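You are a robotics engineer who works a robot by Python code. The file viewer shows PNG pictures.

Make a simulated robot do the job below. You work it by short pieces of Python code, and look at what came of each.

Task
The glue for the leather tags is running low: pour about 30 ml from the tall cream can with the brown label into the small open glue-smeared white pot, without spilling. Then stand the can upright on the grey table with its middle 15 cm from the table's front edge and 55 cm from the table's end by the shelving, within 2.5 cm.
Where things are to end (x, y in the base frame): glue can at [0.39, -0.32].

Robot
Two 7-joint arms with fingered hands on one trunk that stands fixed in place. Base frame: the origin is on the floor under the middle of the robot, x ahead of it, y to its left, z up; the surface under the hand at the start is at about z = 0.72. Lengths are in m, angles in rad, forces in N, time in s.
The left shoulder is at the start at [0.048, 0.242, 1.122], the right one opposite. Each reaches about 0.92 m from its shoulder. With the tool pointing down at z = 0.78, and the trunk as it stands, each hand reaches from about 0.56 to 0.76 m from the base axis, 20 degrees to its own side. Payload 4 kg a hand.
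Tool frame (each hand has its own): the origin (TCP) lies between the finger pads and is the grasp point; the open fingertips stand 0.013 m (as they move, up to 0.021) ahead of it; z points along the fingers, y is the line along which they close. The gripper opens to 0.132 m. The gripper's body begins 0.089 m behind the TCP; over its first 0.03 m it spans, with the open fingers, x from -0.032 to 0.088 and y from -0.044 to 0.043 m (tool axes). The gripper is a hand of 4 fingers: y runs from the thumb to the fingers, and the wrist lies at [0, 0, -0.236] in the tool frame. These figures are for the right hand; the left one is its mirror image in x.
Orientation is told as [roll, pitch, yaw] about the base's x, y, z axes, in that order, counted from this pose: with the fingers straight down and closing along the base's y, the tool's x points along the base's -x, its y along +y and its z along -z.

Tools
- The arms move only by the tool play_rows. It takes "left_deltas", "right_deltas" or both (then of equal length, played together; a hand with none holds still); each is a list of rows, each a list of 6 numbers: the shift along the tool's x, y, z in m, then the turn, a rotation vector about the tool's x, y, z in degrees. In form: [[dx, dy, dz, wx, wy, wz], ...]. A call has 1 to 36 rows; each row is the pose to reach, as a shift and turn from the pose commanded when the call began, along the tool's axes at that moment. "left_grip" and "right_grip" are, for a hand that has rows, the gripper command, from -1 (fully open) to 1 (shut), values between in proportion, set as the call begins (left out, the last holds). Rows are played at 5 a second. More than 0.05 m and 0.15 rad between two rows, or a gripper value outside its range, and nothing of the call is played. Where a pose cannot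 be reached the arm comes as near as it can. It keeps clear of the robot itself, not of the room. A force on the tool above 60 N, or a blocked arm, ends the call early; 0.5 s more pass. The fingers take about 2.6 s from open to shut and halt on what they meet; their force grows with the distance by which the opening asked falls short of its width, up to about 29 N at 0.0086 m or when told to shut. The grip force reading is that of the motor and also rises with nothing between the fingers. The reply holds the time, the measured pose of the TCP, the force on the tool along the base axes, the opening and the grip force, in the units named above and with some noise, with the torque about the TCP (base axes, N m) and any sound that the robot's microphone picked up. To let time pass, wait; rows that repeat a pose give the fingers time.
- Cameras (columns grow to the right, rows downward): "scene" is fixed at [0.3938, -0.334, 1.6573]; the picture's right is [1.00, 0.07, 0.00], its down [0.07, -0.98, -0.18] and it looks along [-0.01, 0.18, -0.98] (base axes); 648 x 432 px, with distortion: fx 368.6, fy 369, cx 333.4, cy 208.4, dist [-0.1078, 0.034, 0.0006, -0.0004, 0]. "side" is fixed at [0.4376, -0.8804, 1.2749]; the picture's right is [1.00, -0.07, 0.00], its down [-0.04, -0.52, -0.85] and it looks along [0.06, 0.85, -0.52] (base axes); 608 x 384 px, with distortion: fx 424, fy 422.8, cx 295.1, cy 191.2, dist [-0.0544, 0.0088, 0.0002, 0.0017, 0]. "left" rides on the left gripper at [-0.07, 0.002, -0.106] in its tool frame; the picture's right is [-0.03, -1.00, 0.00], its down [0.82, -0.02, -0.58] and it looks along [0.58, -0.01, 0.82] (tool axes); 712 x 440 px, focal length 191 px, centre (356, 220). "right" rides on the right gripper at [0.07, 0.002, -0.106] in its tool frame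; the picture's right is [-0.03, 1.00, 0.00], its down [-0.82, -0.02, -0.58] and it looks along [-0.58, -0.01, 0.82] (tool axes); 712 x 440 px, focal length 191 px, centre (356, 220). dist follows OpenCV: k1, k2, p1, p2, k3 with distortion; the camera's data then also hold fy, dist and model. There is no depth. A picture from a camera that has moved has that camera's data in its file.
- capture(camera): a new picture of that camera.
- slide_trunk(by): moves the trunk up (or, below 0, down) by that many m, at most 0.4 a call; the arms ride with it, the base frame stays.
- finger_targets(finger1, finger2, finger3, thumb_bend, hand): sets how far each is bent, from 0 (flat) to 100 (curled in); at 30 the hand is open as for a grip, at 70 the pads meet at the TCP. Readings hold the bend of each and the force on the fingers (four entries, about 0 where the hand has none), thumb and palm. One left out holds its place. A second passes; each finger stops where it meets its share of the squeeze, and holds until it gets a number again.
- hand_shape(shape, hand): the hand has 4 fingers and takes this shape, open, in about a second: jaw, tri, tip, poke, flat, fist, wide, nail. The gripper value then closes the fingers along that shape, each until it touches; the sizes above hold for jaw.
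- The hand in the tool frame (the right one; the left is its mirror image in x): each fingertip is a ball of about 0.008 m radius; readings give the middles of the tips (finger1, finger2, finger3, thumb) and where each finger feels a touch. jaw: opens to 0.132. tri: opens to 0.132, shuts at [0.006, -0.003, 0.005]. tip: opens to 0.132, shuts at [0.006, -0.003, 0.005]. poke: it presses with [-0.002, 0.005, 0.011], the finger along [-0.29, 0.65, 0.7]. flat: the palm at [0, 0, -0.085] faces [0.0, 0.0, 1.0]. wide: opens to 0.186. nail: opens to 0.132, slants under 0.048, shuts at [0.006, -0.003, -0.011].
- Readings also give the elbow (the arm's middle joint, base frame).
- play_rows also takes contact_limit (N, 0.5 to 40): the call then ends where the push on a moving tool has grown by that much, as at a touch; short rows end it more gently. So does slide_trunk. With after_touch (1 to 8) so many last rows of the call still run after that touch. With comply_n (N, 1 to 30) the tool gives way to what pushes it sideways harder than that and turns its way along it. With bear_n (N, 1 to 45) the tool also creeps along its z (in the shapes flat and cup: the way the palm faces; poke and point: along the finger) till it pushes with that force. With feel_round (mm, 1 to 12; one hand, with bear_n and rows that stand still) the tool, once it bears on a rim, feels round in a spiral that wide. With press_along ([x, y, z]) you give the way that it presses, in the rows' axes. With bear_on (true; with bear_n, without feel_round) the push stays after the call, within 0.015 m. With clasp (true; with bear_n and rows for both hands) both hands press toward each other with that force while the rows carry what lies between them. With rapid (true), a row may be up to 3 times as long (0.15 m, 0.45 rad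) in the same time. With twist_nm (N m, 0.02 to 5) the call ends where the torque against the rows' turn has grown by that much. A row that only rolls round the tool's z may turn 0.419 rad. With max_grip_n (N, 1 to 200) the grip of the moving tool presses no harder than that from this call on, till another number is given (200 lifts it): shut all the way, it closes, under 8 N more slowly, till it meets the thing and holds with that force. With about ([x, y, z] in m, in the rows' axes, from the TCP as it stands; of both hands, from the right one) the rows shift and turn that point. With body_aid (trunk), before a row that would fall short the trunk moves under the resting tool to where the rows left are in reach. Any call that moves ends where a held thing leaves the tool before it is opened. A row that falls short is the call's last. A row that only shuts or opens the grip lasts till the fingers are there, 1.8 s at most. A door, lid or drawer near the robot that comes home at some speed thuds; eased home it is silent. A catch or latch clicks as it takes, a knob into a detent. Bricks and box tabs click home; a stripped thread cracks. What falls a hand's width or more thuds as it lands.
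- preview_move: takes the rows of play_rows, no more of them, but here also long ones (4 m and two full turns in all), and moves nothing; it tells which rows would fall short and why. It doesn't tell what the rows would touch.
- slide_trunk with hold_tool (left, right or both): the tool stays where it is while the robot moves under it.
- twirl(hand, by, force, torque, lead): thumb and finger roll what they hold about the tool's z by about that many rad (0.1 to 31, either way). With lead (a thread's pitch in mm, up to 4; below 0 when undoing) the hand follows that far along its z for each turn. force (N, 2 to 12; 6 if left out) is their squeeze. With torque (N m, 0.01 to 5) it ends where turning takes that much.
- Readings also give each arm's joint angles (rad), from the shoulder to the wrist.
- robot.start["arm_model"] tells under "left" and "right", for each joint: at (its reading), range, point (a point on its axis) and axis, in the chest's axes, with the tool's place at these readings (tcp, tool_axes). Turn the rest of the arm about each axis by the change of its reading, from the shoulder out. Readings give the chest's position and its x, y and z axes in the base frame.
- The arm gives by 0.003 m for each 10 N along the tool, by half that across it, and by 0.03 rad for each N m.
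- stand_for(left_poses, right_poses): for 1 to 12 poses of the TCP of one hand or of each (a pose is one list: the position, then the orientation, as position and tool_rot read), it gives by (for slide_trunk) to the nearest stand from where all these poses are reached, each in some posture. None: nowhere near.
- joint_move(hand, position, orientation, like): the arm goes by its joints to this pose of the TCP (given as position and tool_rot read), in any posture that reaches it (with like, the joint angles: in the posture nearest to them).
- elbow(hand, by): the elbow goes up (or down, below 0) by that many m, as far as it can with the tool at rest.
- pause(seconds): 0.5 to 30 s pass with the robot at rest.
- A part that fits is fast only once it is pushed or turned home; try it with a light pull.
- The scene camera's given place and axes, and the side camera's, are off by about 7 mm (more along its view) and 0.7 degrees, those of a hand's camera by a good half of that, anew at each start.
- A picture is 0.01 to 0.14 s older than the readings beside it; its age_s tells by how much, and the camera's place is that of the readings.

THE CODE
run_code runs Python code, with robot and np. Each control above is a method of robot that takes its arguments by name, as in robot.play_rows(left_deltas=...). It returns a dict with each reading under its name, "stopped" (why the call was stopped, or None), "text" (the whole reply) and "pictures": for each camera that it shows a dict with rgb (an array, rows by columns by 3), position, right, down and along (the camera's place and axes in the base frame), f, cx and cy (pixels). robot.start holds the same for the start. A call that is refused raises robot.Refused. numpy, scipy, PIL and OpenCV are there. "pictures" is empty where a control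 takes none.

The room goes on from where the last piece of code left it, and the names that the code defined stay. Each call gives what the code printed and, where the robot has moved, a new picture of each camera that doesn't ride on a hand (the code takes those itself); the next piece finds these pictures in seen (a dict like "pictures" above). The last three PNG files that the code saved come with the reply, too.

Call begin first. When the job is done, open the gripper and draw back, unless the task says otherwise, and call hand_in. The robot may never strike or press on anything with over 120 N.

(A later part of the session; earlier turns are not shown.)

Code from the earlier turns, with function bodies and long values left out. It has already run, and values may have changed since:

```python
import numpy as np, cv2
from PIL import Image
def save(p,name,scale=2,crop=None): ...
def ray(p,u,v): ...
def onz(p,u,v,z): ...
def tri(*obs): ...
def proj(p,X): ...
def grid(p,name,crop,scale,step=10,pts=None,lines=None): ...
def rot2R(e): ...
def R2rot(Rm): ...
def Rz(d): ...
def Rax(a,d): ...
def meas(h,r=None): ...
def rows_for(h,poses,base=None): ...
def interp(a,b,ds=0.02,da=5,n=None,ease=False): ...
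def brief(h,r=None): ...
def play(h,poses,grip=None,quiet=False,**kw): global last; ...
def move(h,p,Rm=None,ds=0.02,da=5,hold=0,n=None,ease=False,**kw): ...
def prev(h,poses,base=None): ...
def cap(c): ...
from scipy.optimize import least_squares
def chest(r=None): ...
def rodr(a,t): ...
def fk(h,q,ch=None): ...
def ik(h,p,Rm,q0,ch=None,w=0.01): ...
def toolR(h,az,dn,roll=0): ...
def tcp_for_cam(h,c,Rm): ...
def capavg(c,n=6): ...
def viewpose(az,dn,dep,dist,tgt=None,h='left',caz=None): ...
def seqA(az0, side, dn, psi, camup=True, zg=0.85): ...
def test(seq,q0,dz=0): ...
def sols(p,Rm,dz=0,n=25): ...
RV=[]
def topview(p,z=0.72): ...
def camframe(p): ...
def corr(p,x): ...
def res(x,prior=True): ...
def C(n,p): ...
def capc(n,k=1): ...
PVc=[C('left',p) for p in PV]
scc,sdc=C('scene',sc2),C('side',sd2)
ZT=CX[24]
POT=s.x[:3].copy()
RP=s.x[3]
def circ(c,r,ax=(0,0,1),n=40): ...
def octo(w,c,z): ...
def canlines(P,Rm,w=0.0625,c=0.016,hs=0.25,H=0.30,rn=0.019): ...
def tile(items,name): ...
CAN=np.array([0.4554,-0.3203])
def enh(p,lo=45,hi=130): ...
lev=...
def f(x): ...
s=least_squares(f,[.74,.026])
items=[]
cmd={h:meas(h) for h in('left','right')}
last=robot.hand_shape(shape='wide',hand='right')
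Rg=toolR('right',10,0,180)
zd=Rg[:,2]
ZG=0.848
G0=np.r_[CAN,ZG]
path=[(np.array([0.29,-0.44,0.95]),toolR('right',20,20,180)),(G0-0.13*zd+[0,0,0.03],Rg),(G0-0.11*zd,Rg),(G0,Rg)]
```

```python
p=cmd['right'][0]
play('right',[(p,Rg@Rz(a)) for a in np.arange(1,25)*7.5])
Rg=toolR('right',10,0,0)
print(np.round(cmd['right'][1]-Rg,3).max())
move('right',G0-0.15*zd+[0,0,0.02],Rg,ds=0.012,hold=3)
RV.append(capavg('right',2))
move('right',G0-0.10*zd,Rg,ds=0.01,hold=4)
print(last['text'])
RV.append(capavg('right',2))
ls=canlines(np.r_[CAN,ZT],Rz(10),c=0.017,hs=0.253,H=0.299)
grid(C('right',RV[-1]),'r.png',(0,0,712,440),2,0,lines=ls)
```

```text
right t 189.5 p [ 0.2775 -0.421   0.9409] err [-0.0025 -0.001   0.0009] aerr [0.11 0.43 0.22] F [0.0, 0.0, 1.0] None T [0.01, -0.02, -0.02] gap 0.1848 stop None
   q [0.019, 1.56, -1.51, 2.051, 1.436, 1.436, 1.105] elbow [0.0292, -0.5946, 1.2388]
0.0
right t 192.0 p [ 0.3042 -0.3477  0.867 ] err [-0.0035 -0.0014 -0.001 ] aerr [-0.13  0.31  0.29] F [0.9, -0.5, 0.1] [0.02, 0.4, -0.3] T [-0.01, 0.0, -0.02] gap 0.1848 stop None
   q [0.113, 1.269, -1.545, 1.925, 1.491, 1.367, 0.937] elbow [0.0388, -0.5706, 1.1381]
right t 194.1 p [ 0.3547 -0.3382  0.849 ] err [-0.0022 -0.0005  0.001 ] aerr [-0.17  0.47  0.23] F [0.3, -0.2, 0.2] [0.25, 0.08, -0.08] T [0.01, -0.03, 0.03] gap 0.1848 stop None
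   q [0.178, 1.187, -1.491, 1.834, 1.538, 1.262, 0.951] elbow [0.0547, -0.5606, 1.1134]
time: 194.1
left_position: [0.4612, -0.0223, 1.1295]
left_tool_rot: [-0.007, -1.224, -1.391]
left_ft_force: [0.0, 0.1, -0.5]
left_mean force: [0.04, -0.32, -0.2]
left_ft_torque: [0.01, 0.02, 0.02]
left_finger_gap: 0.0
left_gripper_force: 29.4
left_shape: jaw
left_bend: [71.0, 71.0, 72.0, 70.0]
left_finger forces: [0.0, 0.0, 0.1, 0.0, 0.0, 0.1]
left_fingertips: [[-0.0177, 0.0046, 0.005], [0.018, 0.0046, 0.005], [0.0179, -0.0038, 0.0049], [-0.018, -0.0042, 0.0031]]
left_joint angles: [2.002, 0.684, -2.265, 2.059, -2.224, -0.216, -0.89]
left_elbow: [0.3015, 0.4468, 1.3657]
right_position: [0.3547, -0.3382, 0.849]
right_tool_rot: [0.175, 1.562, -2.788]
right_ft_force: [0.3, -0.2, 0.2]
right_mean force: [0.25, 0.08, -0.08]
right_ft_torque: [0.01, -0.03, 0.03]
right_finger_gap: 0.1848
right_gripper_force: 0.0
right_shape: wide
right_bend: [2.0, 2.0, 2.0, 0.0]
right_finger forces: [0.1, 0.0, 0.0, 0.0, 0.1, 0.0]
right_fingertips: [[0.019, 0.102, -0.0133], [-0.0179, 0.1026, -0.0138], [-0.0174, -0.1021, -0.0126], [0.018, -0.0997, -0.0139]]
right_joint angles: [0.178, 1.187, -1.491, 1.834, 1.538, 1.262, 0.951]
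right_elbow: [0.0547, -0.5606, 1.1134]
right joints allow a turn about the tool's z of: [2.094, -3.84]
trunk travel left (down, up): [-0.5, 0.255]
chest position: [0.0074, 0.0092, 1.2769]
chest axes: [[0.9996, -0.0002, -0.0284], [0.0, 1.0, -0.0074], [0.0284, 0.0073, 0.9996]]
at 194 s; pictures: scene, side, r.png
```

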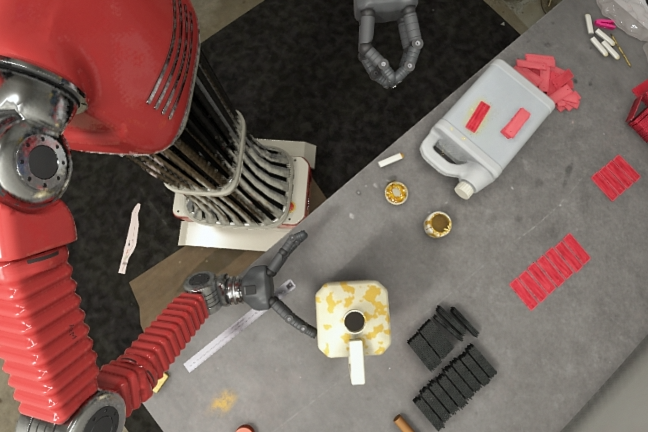

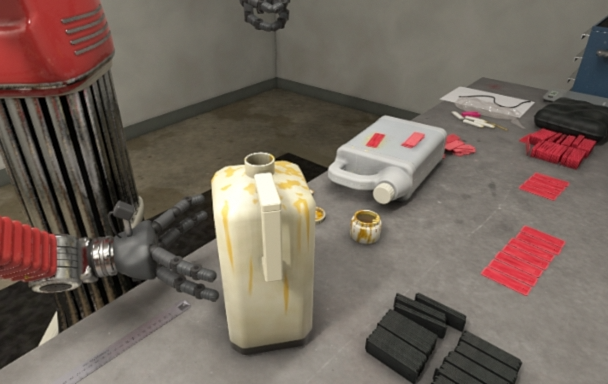

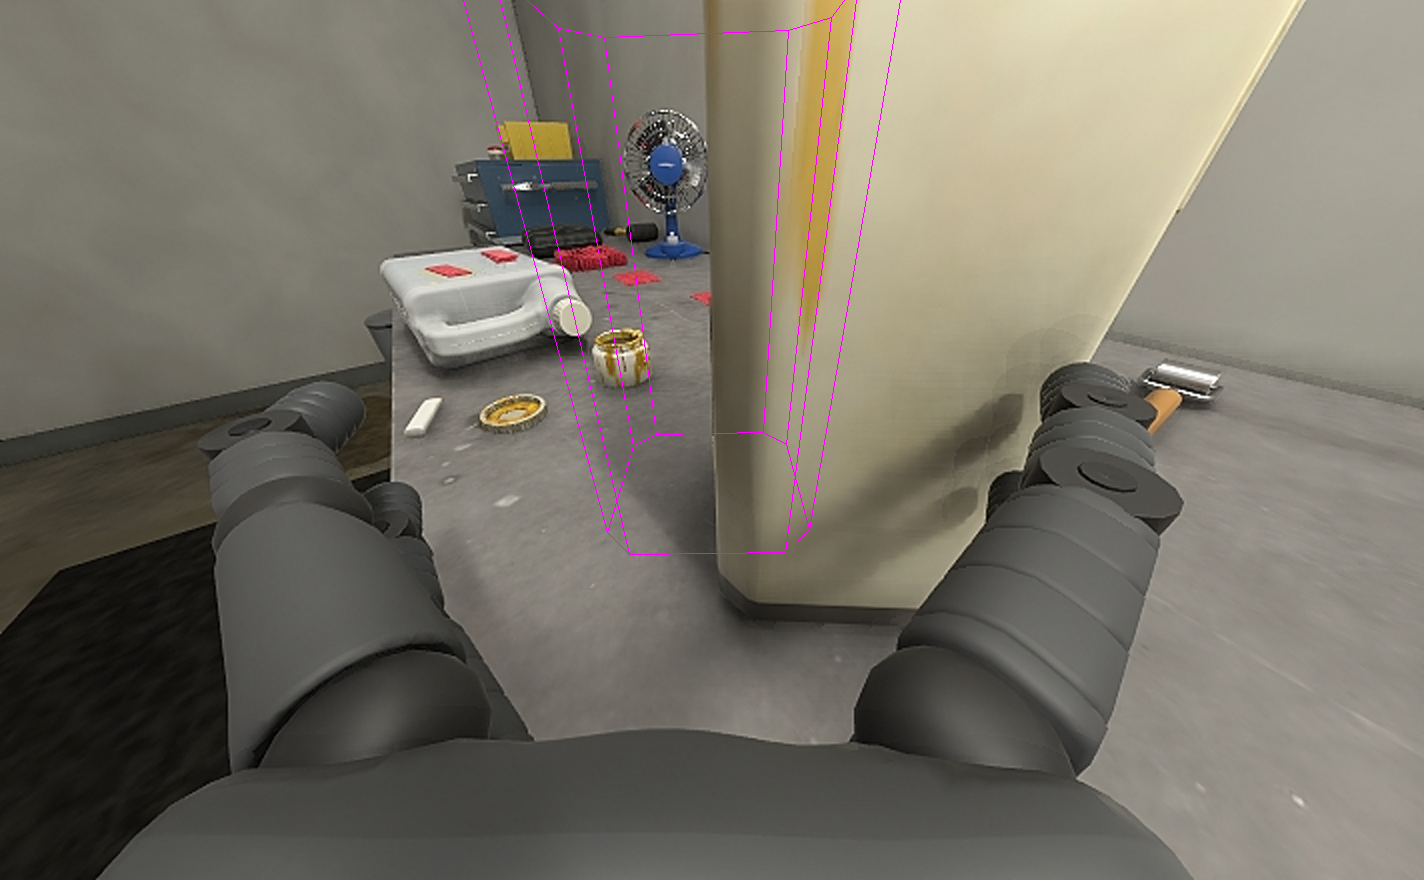

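```python
move('right',G0-0.15*zd,Rg,ds=0.01,hold=3)
print(last['right_finger forces'])
a=capc('scene',3);last=robot.pause(seconds=3);b=capc('scene',3);sd3=capc('side',3)
print('diff',np.abs(a['rgb'].astype(int)-b['rgb'])[270:400,300:400].max())
grid(C('right',RV[-2]),'r.png',(0,0,712,440),1.5,0,lines=ls)
tile([(b,(300,265,405,395),7,None),(sd3,(195,140,335,365),4,None)],'a.png')
d=np.abs(b['rgb'].astype(int)-scc['rgb']).max(2);Image.fromarray(cv2.resize(np.clip(d*4,0,255).astype(np.uint8),None,fx=1.5,fy=1.5)).save('b.png')
```

```text
right t 195.8 p [ 0.3049 -0.3461  0.8483] err [-0.0028  0.0002  0.0003] aerr [-0.17  0.41  0.29] F [0.0, -0.8, -0.3] [-0.28, -0.01, -0.09] T [0.06, 0.02, -0.04] gap 0.1848 stop None
   q [0.091, 1.218, -1.52, 1.854, 1.477, 1.363, 0.96] elbow [0.0356, -0.5643, 1.1249]
[0.1, 0.1, 0.0, 0.1, 0.0, 0.1]
diff 16
at 199 s; pictures: scene, side, t.png, a.png, b.png
```

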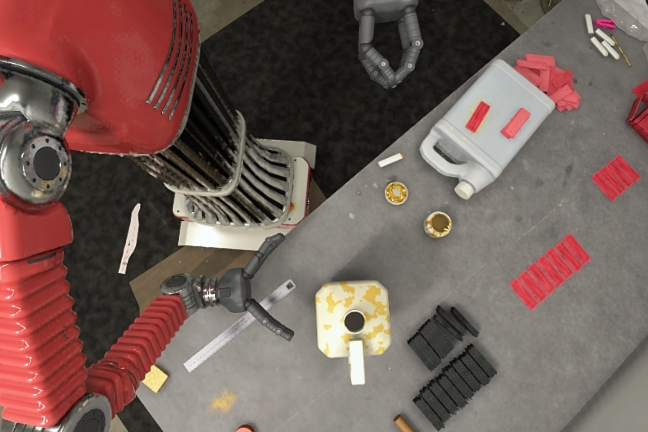

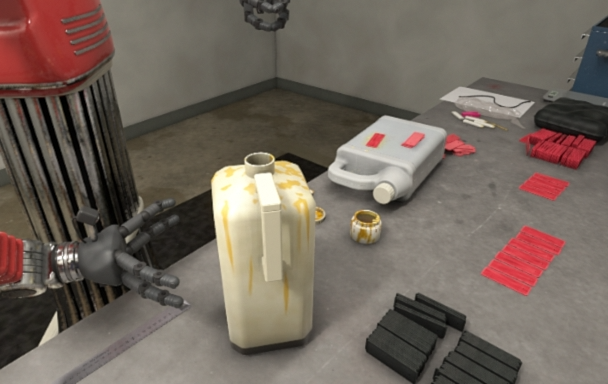

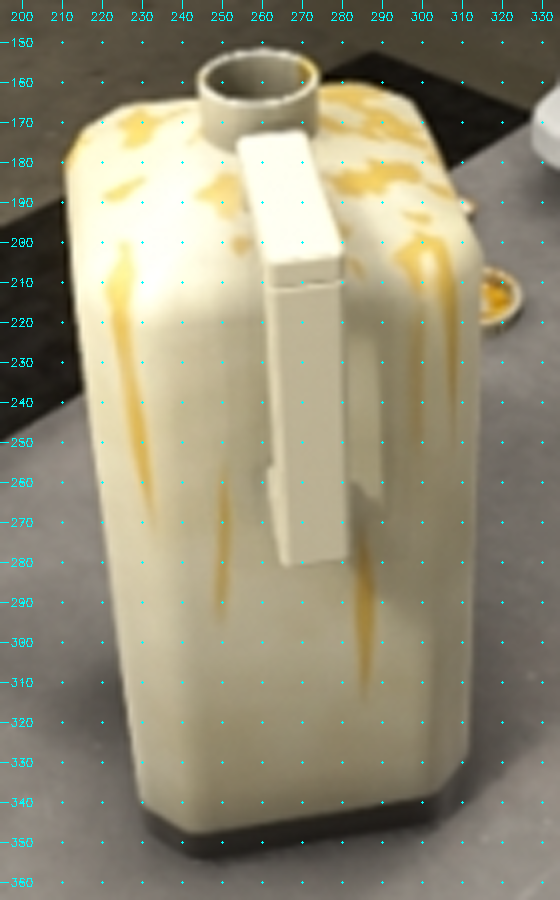

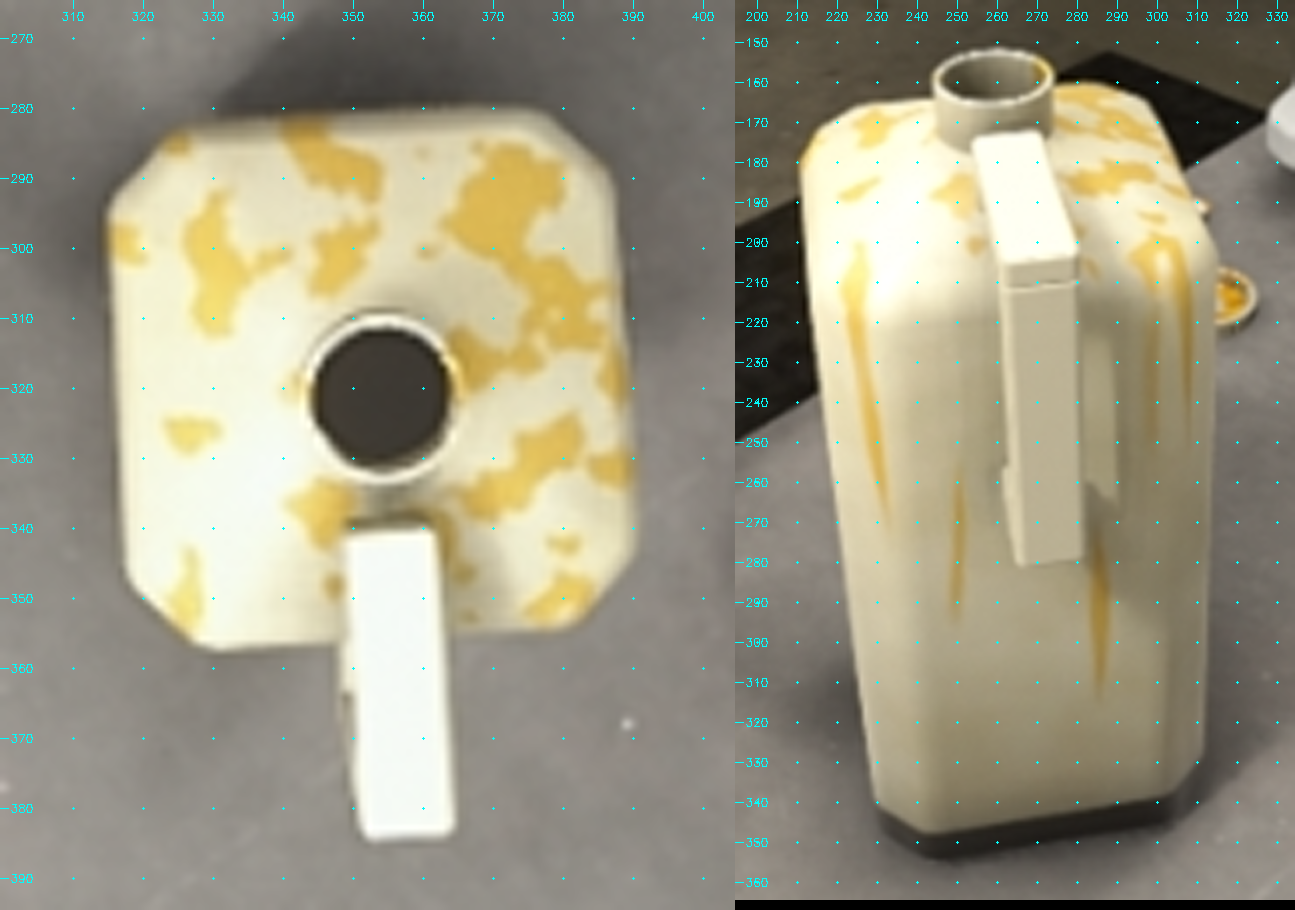

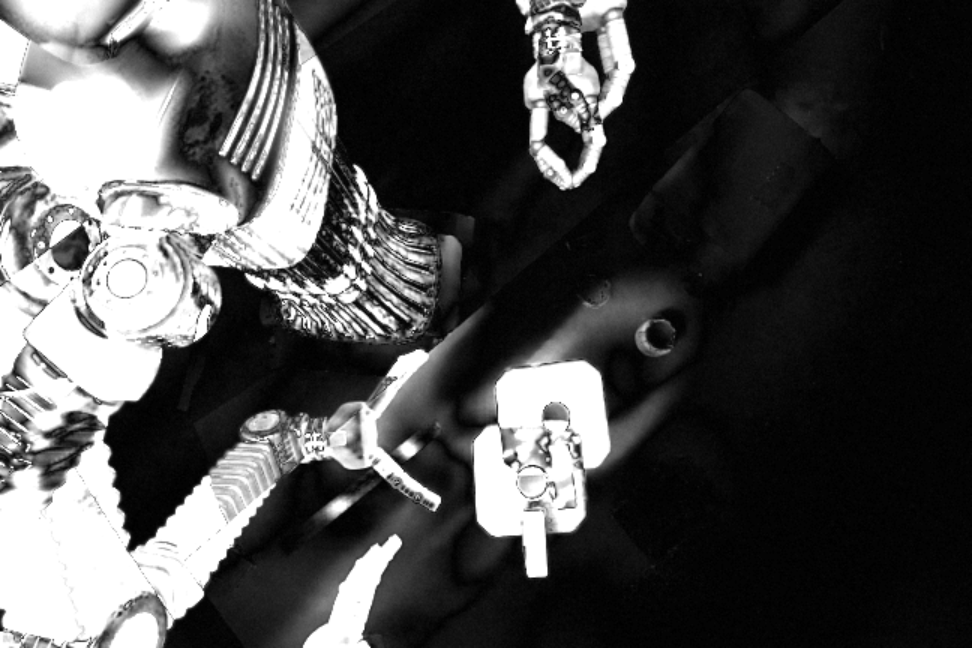

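```python
def tile(items,name,step=10):
    ims=[]
    for p,crop,scale,lines in items:
        grid(p,'/tmp/t.bmp',crop,scale,step,lines=lines);ims.append(np.array(Image.open('/tmp/t.bmp')))
    h=max(i.shape[0] for i in ims)
    Image.fromarray(np.hstack([np.pad(i,((0,h-i.shape[0]),(0,0),(0,0))) for i in ims])).save(name)
print(tri((b,354.2,321.5),(sd3,259,158.7)))
print(onz(b,354.2,321.5,1.0195))
h1=onz(b,355.3,340.3,1.015);h2=onz(b,357.9,384,1.015);print(h1,h2,np.degrees(np.arctan2(*(h1-h2)[[1,0]]))-90)
e1=onz(b,329,357.3,.973);e2=onz(b,381,354.3,.973);print(np.degrees(np.arctan2(*(e2-e1)[[1,0]])))
CAN=onz(b,354.2,321.5,1.0195)[:2];YAW=7.0
ls2=canlines(np.r_[CAN,ZT],Rz(YAW),c=0.017,hs=0.253,H=0.299)
tile([(C('right',RV[-2]),(200,0,712,440),1.5,ls),(C('right',RV[-1]),(200,0,712,440),1.5,ls2)],'a.png',0)
Rg=toolR('right',YAW,0,0);zd=Rg[:,2];G0=np.r_[CAN,ZG]
move('right',G0-0.14*zd,Rg,ds=0.01,hold=4)
rr=capc('right',2);s_=capc('scene',2);d_=capc('side',2)
tile([(rr,(180,0,540,400),2,ls2),(s_,(300,265,405,395),5,ls2),(d_,(195,140,335,365),3,ls2)],'b.png',0)
```

```text
(array([ 0.4322, -0.3914,  1.0198]), [0.00023340539632747911, 0.0002334053963275332])
[ 0.432  -0.3915  1.0195]
[ 0.4359 -0.4218  1.015 ] [ 0.4442 -0.4902  1.015 ] 6.991310094917139
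6.745877305648377
right t 201.1 p [ 0.2908 -0.4087  0.8482] err [-0.0022 -0.0001  0.0002] aerr [-0.01  0.22  0.14] F [0.3, -0.5, 0.3] [-0.09, 0.04, -0.04] T [0.0, -0.01, 0.0] gap 0.1848 stop None
   q [0.044, 1.283, -1.511, 1.777, 1.482, 1.438, 1.094] elbow [0.0307, -0.5737, 1.1442]
at 201 s; pictures: scene, side, a.png, b.png
```

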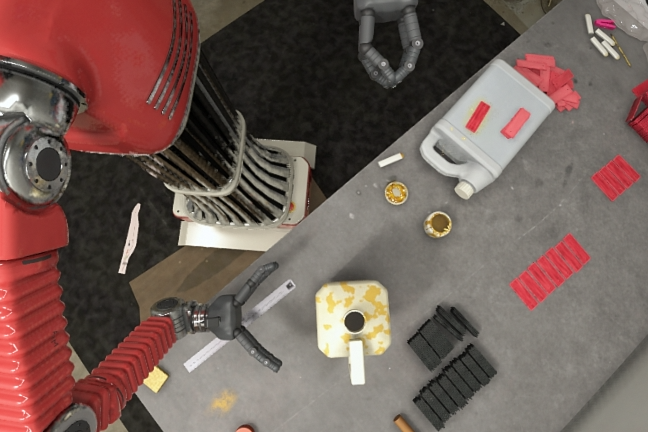

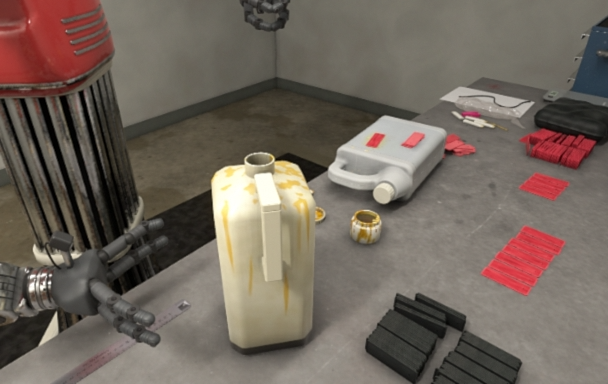

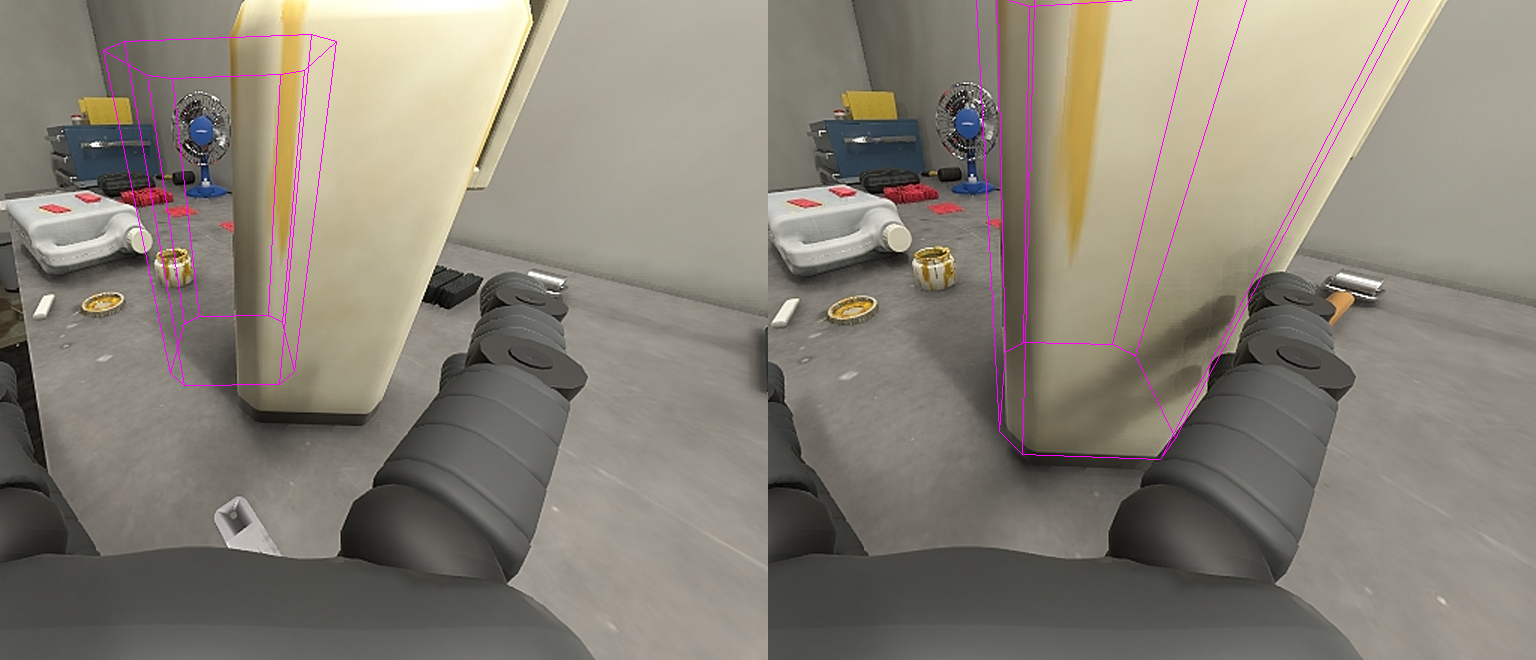

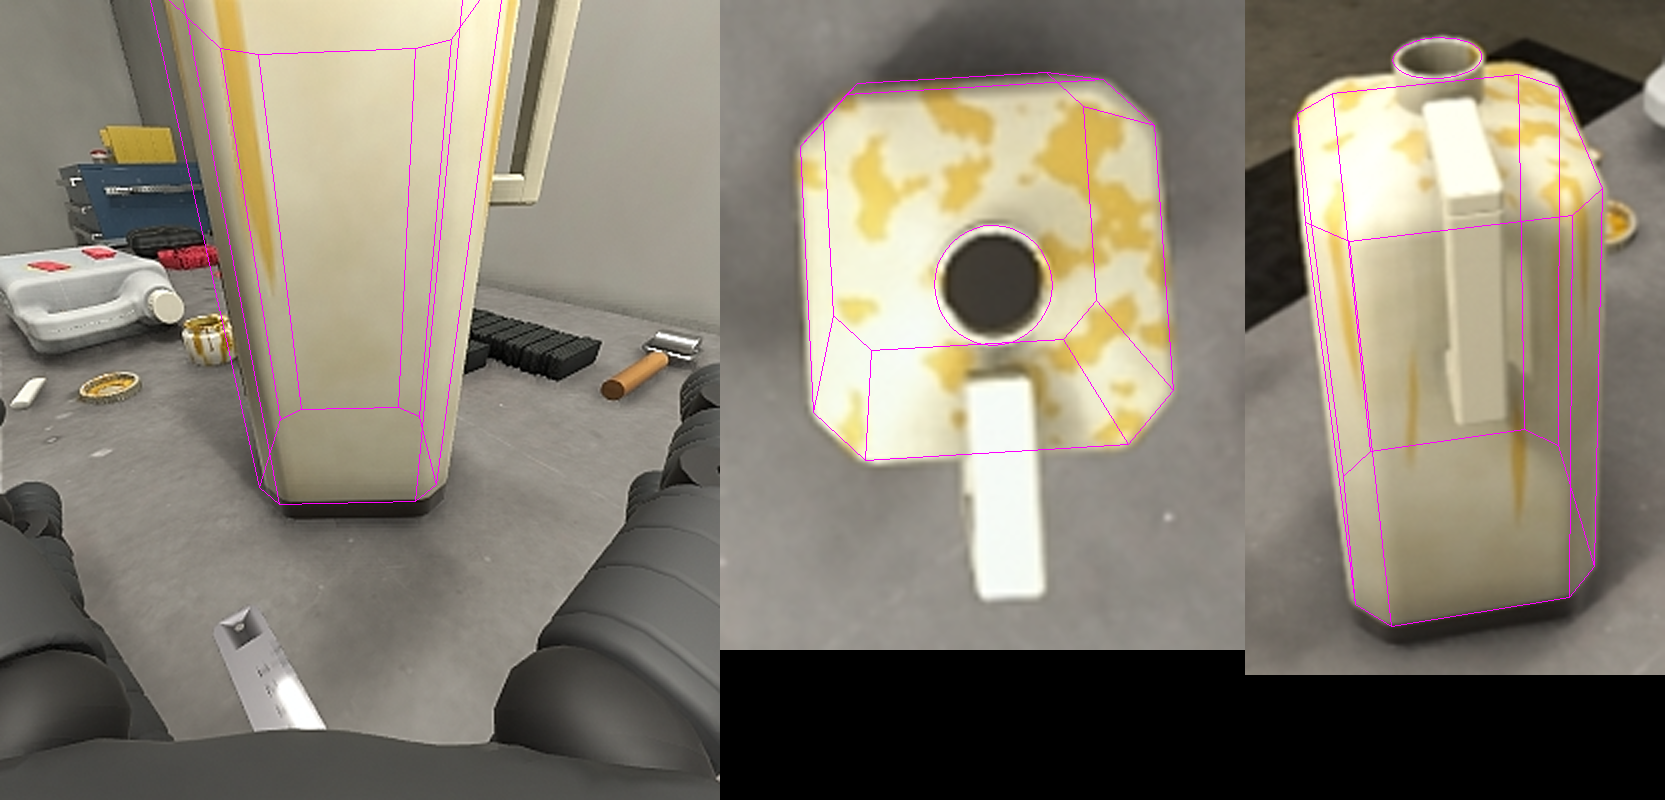

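```python
def handtop(p,name=None,zoff=0.018,h='right'):
    P,Rm=meas(h)
    yy,zz=np.meshgrid(np.arange(-0.13,0.13,0.00033),np.arange(0.10,-0.14,-0.00033))
    X=P+zoff*Rm[:,0]+yy.reshape(-1,1)*Rm[:,1]+zz.reshape(-1,1)*Rm[:,2]
    q=proj(p,X).reshape(*yy.shape,2).astype(np.float32)
    im=cv2.remap(p['rgb'],q[...,0],q[...,1],cv2.INTER_CUBIC)
    f=lambda y,z:(int((y+.13)/.00033),int((.10-z)/.00033))
    for y in np.arange(-.12,.121,.02):
        for z in np.arange(-.12,.081,.02): cv2.circle(im,f(y,z),1 if abs(y)+abs(z)>1e-6 else 4,(0,255,255),-1)
    return im,f
im1,f=handtop(capc('scene',5))
last=robot.hand_shape(shape='jaw',hand='right');print(last['right_fingertips'],last['right_bend'])
last=robot.pause(seconds=1)
im2,f=handtop(capc('scene',5))
for im in(im1,im2):
    o=octo(.0625,.017,0);cv2.polylines(im,[np.array([f(a,b+0.01) for a,b,_ in o])],False,(255,0,255),1)
Image.fromarray(np.hstack([im1,im2])).save('a.png')
save(cap('right'),'r.png')
```

```text
[[0.0177, 0.0748, 0.0041], [-0.0179, 0.0746, 0.0055], [-0.0182, -0.0743, 0.0039], [0.0182, -0.0741, 0.0048]] [29.0, 29.0, 29.0, 16.0]
at 203 s; pictures: scene, side, a.png, r.png
```

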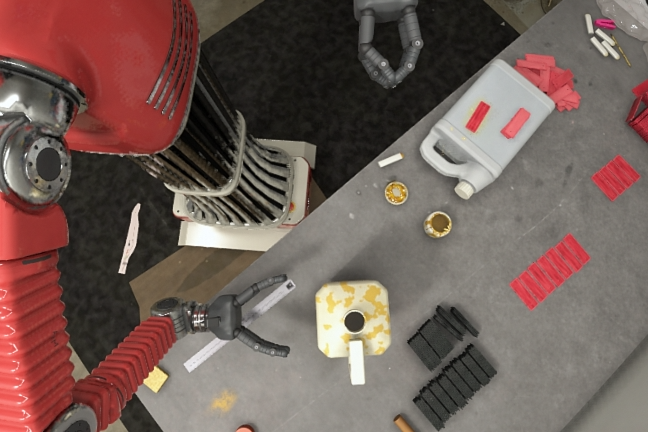

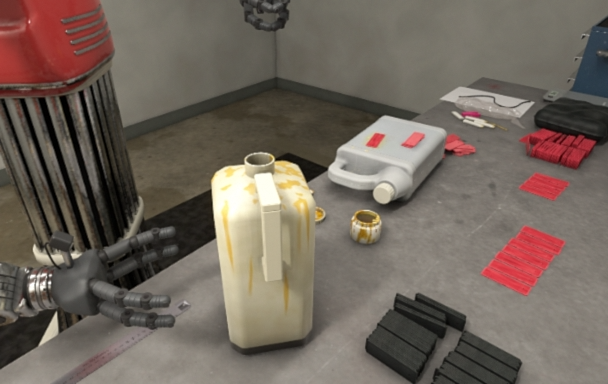

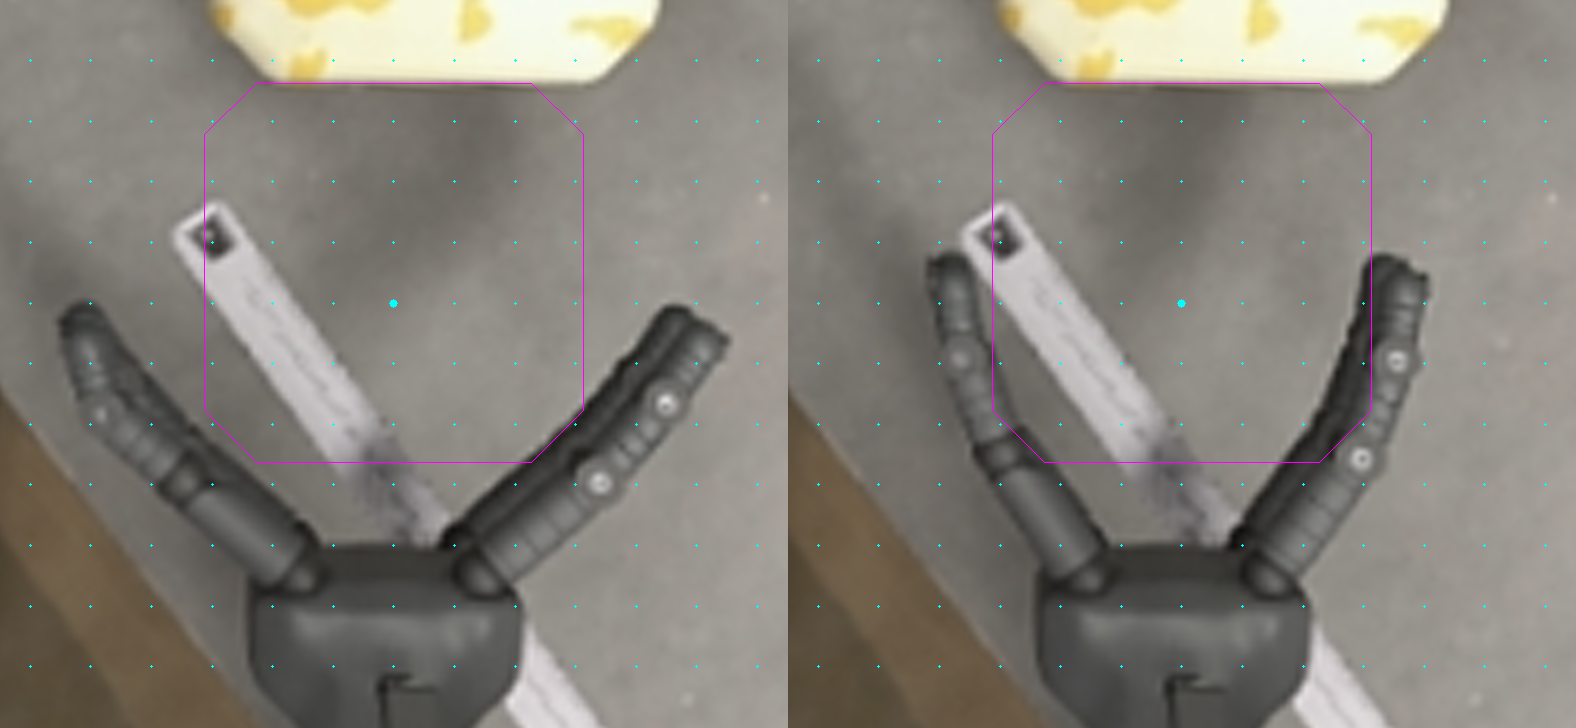

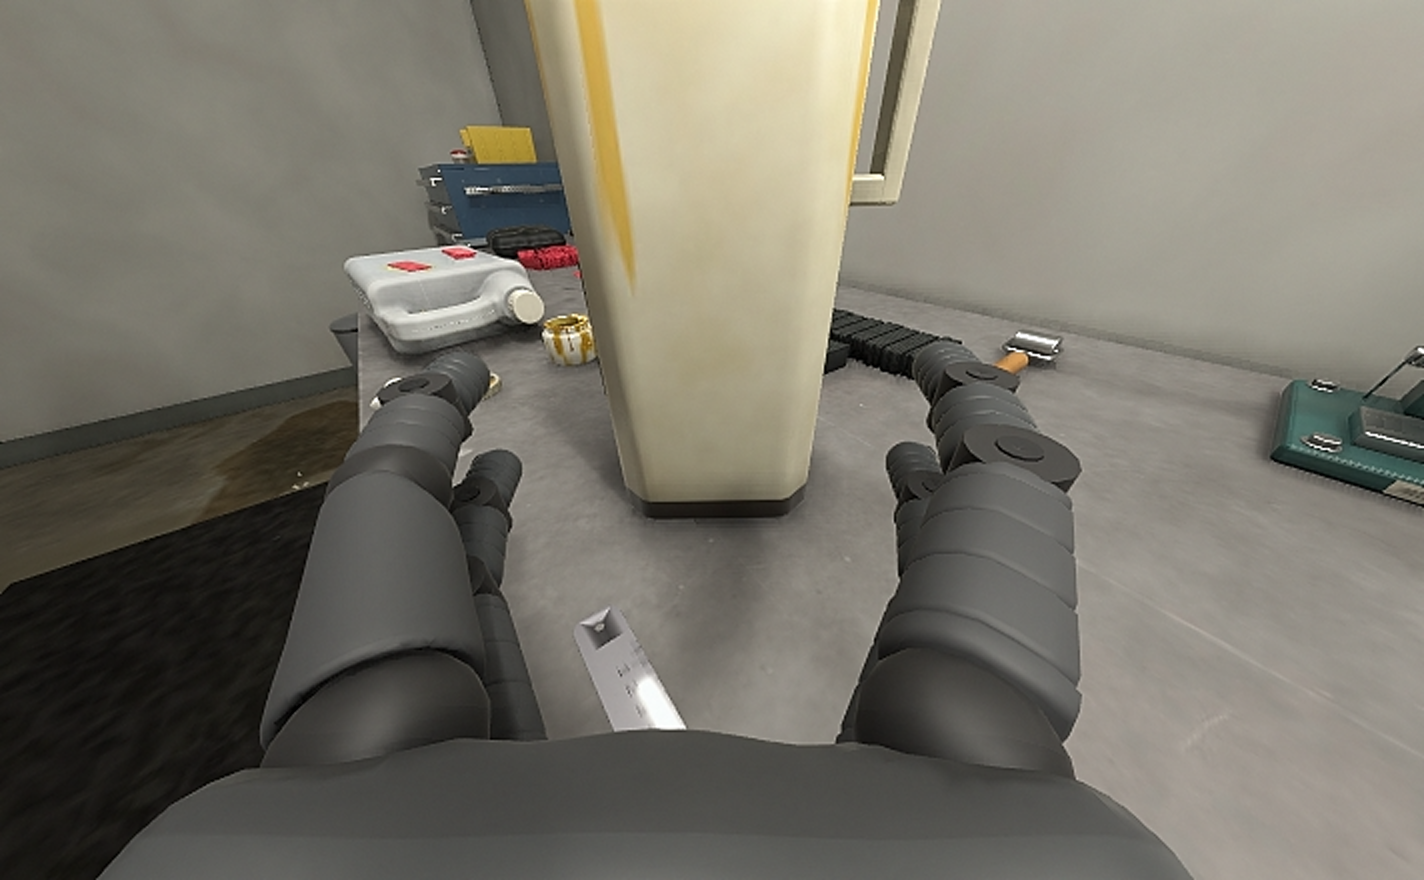

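```python
last=robot.hand_shape(shape='wide',hand='right')
ims=[]
for g in (-0.55,-0.33):
    play('right',[cmd['right']]*6,grip=g);print(last['right_fingertips'],last['right_bend'])
    im,f=handtop(capc('scene',5));o=octo(.0625,.017,0);cv2.polylines(im,[np.array([f(a,b+0.028) for a,b,_ in o])],False,(255,0,255),1);ims.append(im)
Image.fromarray(np.hstack(ims)).save('a.png')
save(cap('right'),'r.png')
```

```text
right t 206.9 p [ 0.2909 -0.4087  0.8482] err [-0.0021 -0.0001  0.0002] aerr [-0.    0.22  0.14] F [-1.0, 0.2, 0.5] [-0.12, 0.1, -0.02] T [-0.01, 0.0, -0.01] gap 0.1424 stop None
   q [0.044, 1.283, -1.511, 1.777, 1.482, 1.438, 1.094] elbow [0.0307, -0.5737, 1.1442]
[[0.0173, 0.0791, 0.0023], [-0.0179, 0.08, 0.0021], [-0.0178, -0.0799, 0.0014], [0.0185, -0.0802, 0.001]] [25.0, 25.0, 25.0, 20.0]
right t 209.1 p [ 0.2909 -0.4087  0.8482] err [-0.0021 -0.0001  0.0002] aerr [-0.    0.16 -0.03] F [0.9, 0.4, -0.2] [0.04, 0.13, 0.04] T [-0.01, -0.01, -0.01] gap 0.1233 stop None
   q [0.044, 1.283, -1.511, 1.777, 1.482, 1.438, 1.094] elbow [0.0307, -0.5737, 1.1442]
[[0.0178, 0.0705, 0.0048], [-0.0191, 0.0693, 0.0053], [-0.0175, -0.0701, 0.0049], [0.0182, -0.0704, 0.0042]] [33.0, 33.0, 32.0, 33.0]
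at 209 s; pictures: scene, side, a.png, r.png
```

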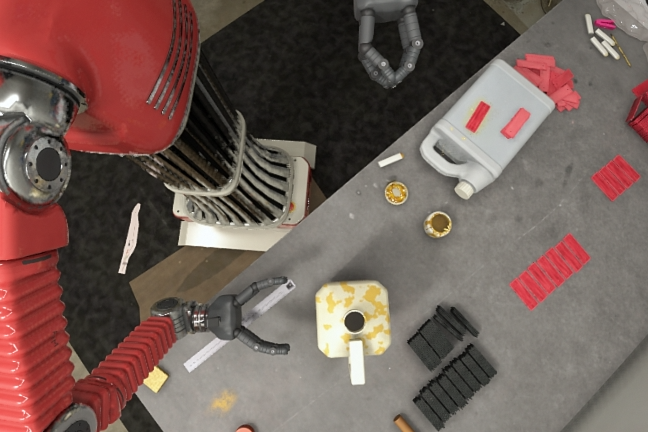

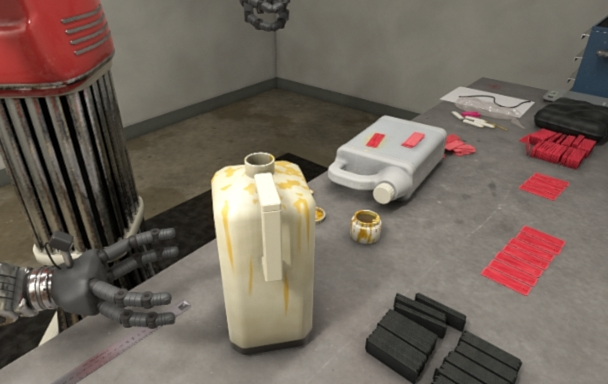

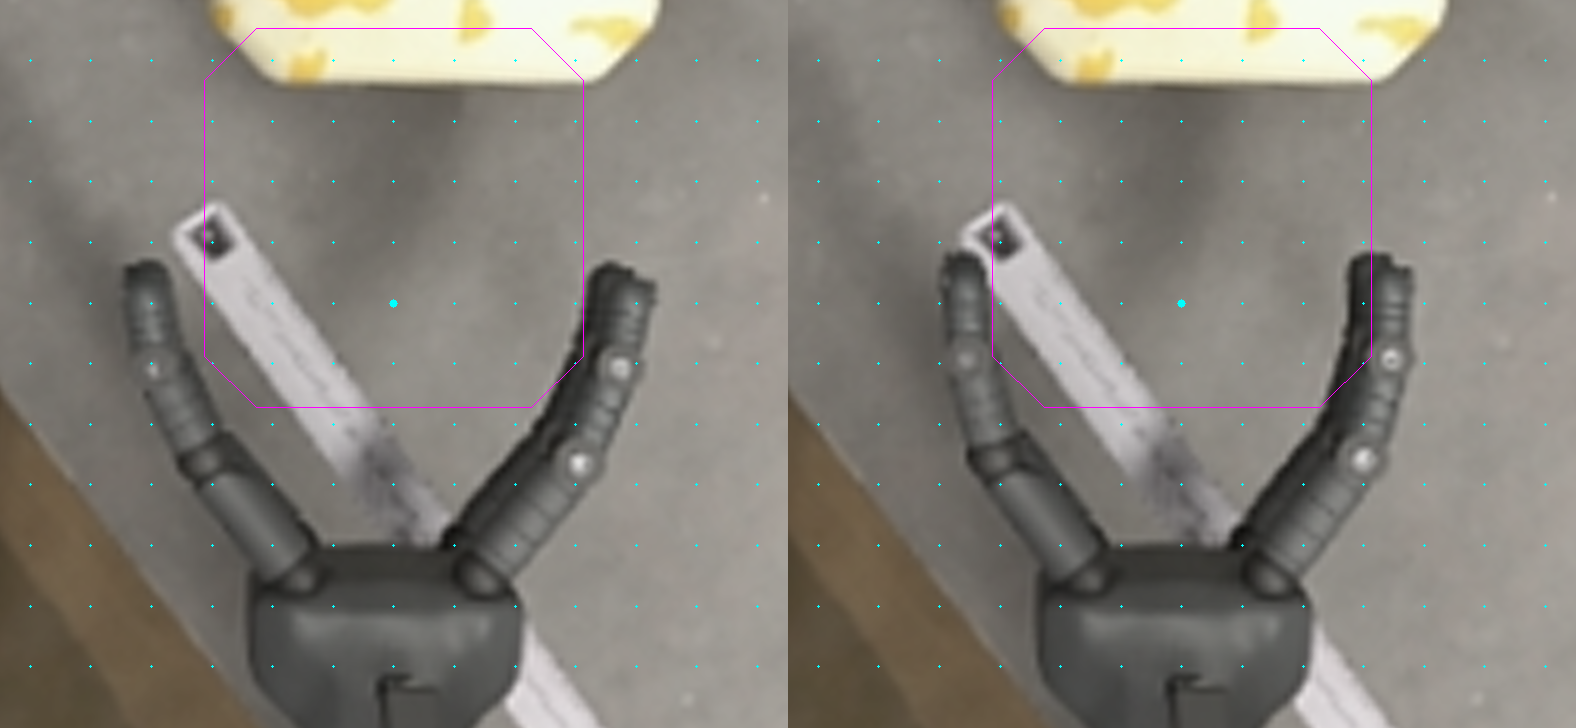

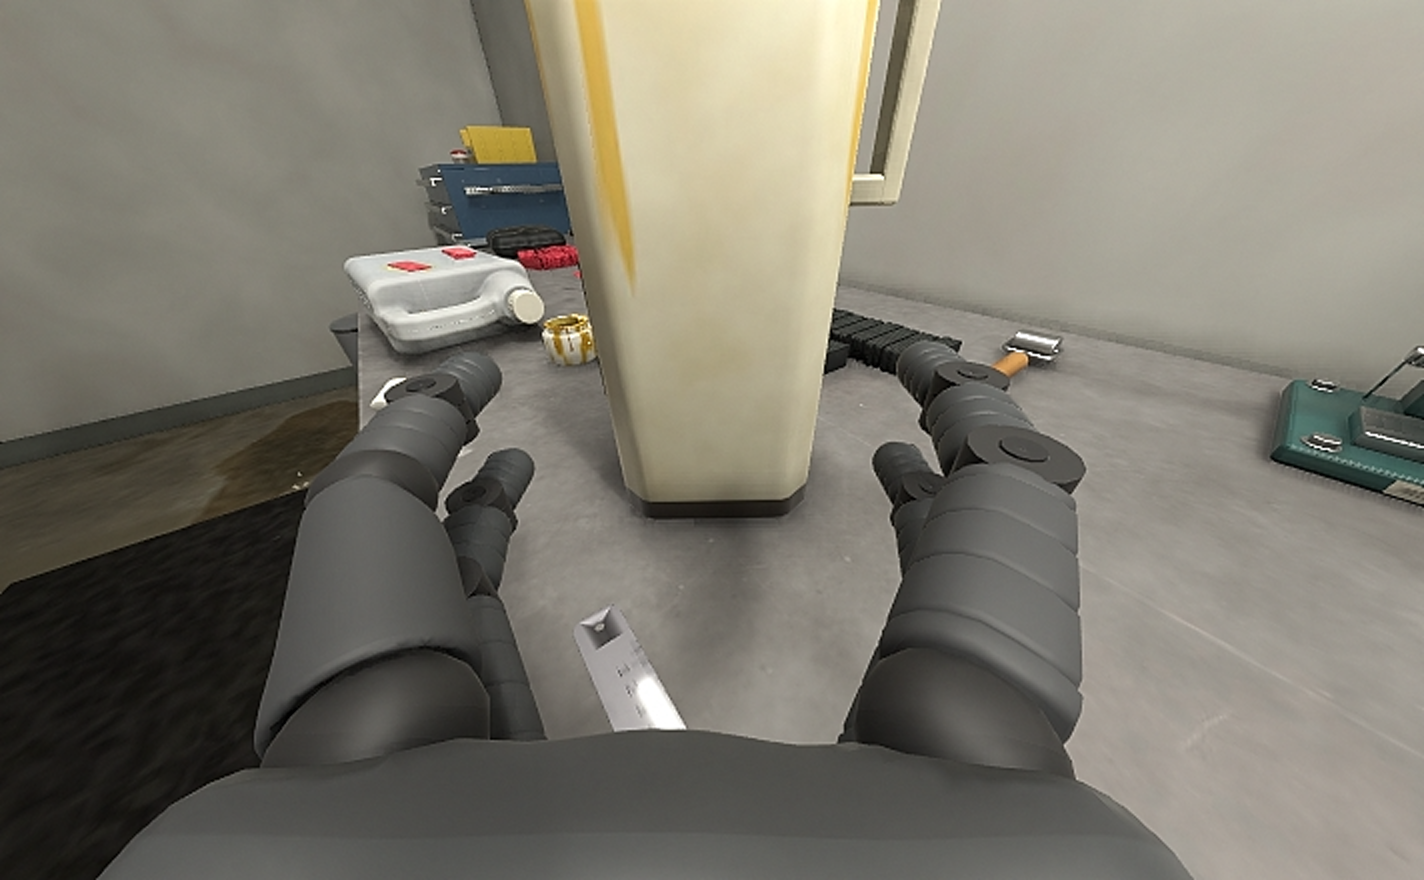

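```python
def neck_scene(guess,p=None):
    p=p or capc('scene',2);u,v=proj(p,np.r_[guess,1.0195])[0]
    g=cv2.cvtColor(p['rgb'],cv2.COLOR_RGB2GRAY);x0,y0=int(u)-16,int(v)-16
    m=(g[y0:y0+33,x0:x0+33]<130).astype(np.uint8)
    n,lab,st,ce=cv2.connectedComponentsWithStats(m);k=1+np.argmax(st[1:,4])
    return onz(p,x0+ce[k][0],y0+ce[k][1],1.0195),st[k,4]
play('right',[cmd['right']]*5,grip=-1)
n,a_=neck_scene(CAN);print(n,a_)
assert np.linalg.norm(n[:2]-CAN)<0.004
DEP=0.027
move('right',G0-(DEP-0.002)*zd,Rg,ds=0.005,hold=2,contact_limit=4)
print(last['right_finger forces'],neck_scene(CAN))
save(cap('right'),'r.png')
im,f=handtop(capc('scene',3));Image.fromarray(im).save('a.png')
```

```text
right t 211.3 p [ 0.2909 -0.4087  0.8482] err [-0.0021 -0.0001  0.0002] aerr [-0.    0.22  0.31] F [-0.5, -0.4, -0.7] [-0.14, -0.15, -0.25] T [0.01, -0.02, 0.03] gap 0.1851 stop None
   q [0.044, 1.283, -1.511, 1.777, 1.482, 1.438, 1.094] elbow [0.0307, -0.5737, 1.1442]
[ 0.4321 -0.3914  1.0195] 322
right t 216.5 p [ 0.4041 -0.3952  0.8473] err [-0.0031 -0.0007 -0.0007] aerr [0.01 0.22 0.24] F [-0.9, 0.3, -0.6] [-0.03, -0.16, -0.15] T [0.01, -0.01, 0.0] gap 0.1851 stop None
   q [0.239, 1.204, -1.435, 1.716, 1.585, 1.19, 1.082] elbow [0.0646, -0.5616, 1.1214]
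[0.0, 0.0, 0.0, 0.1, 0.0, 0.1] (array([ 0.432 , -0.3914,  1.0195]), np.int32(323))
at 217 s; pictures: scene, side, r.png, a.png
```

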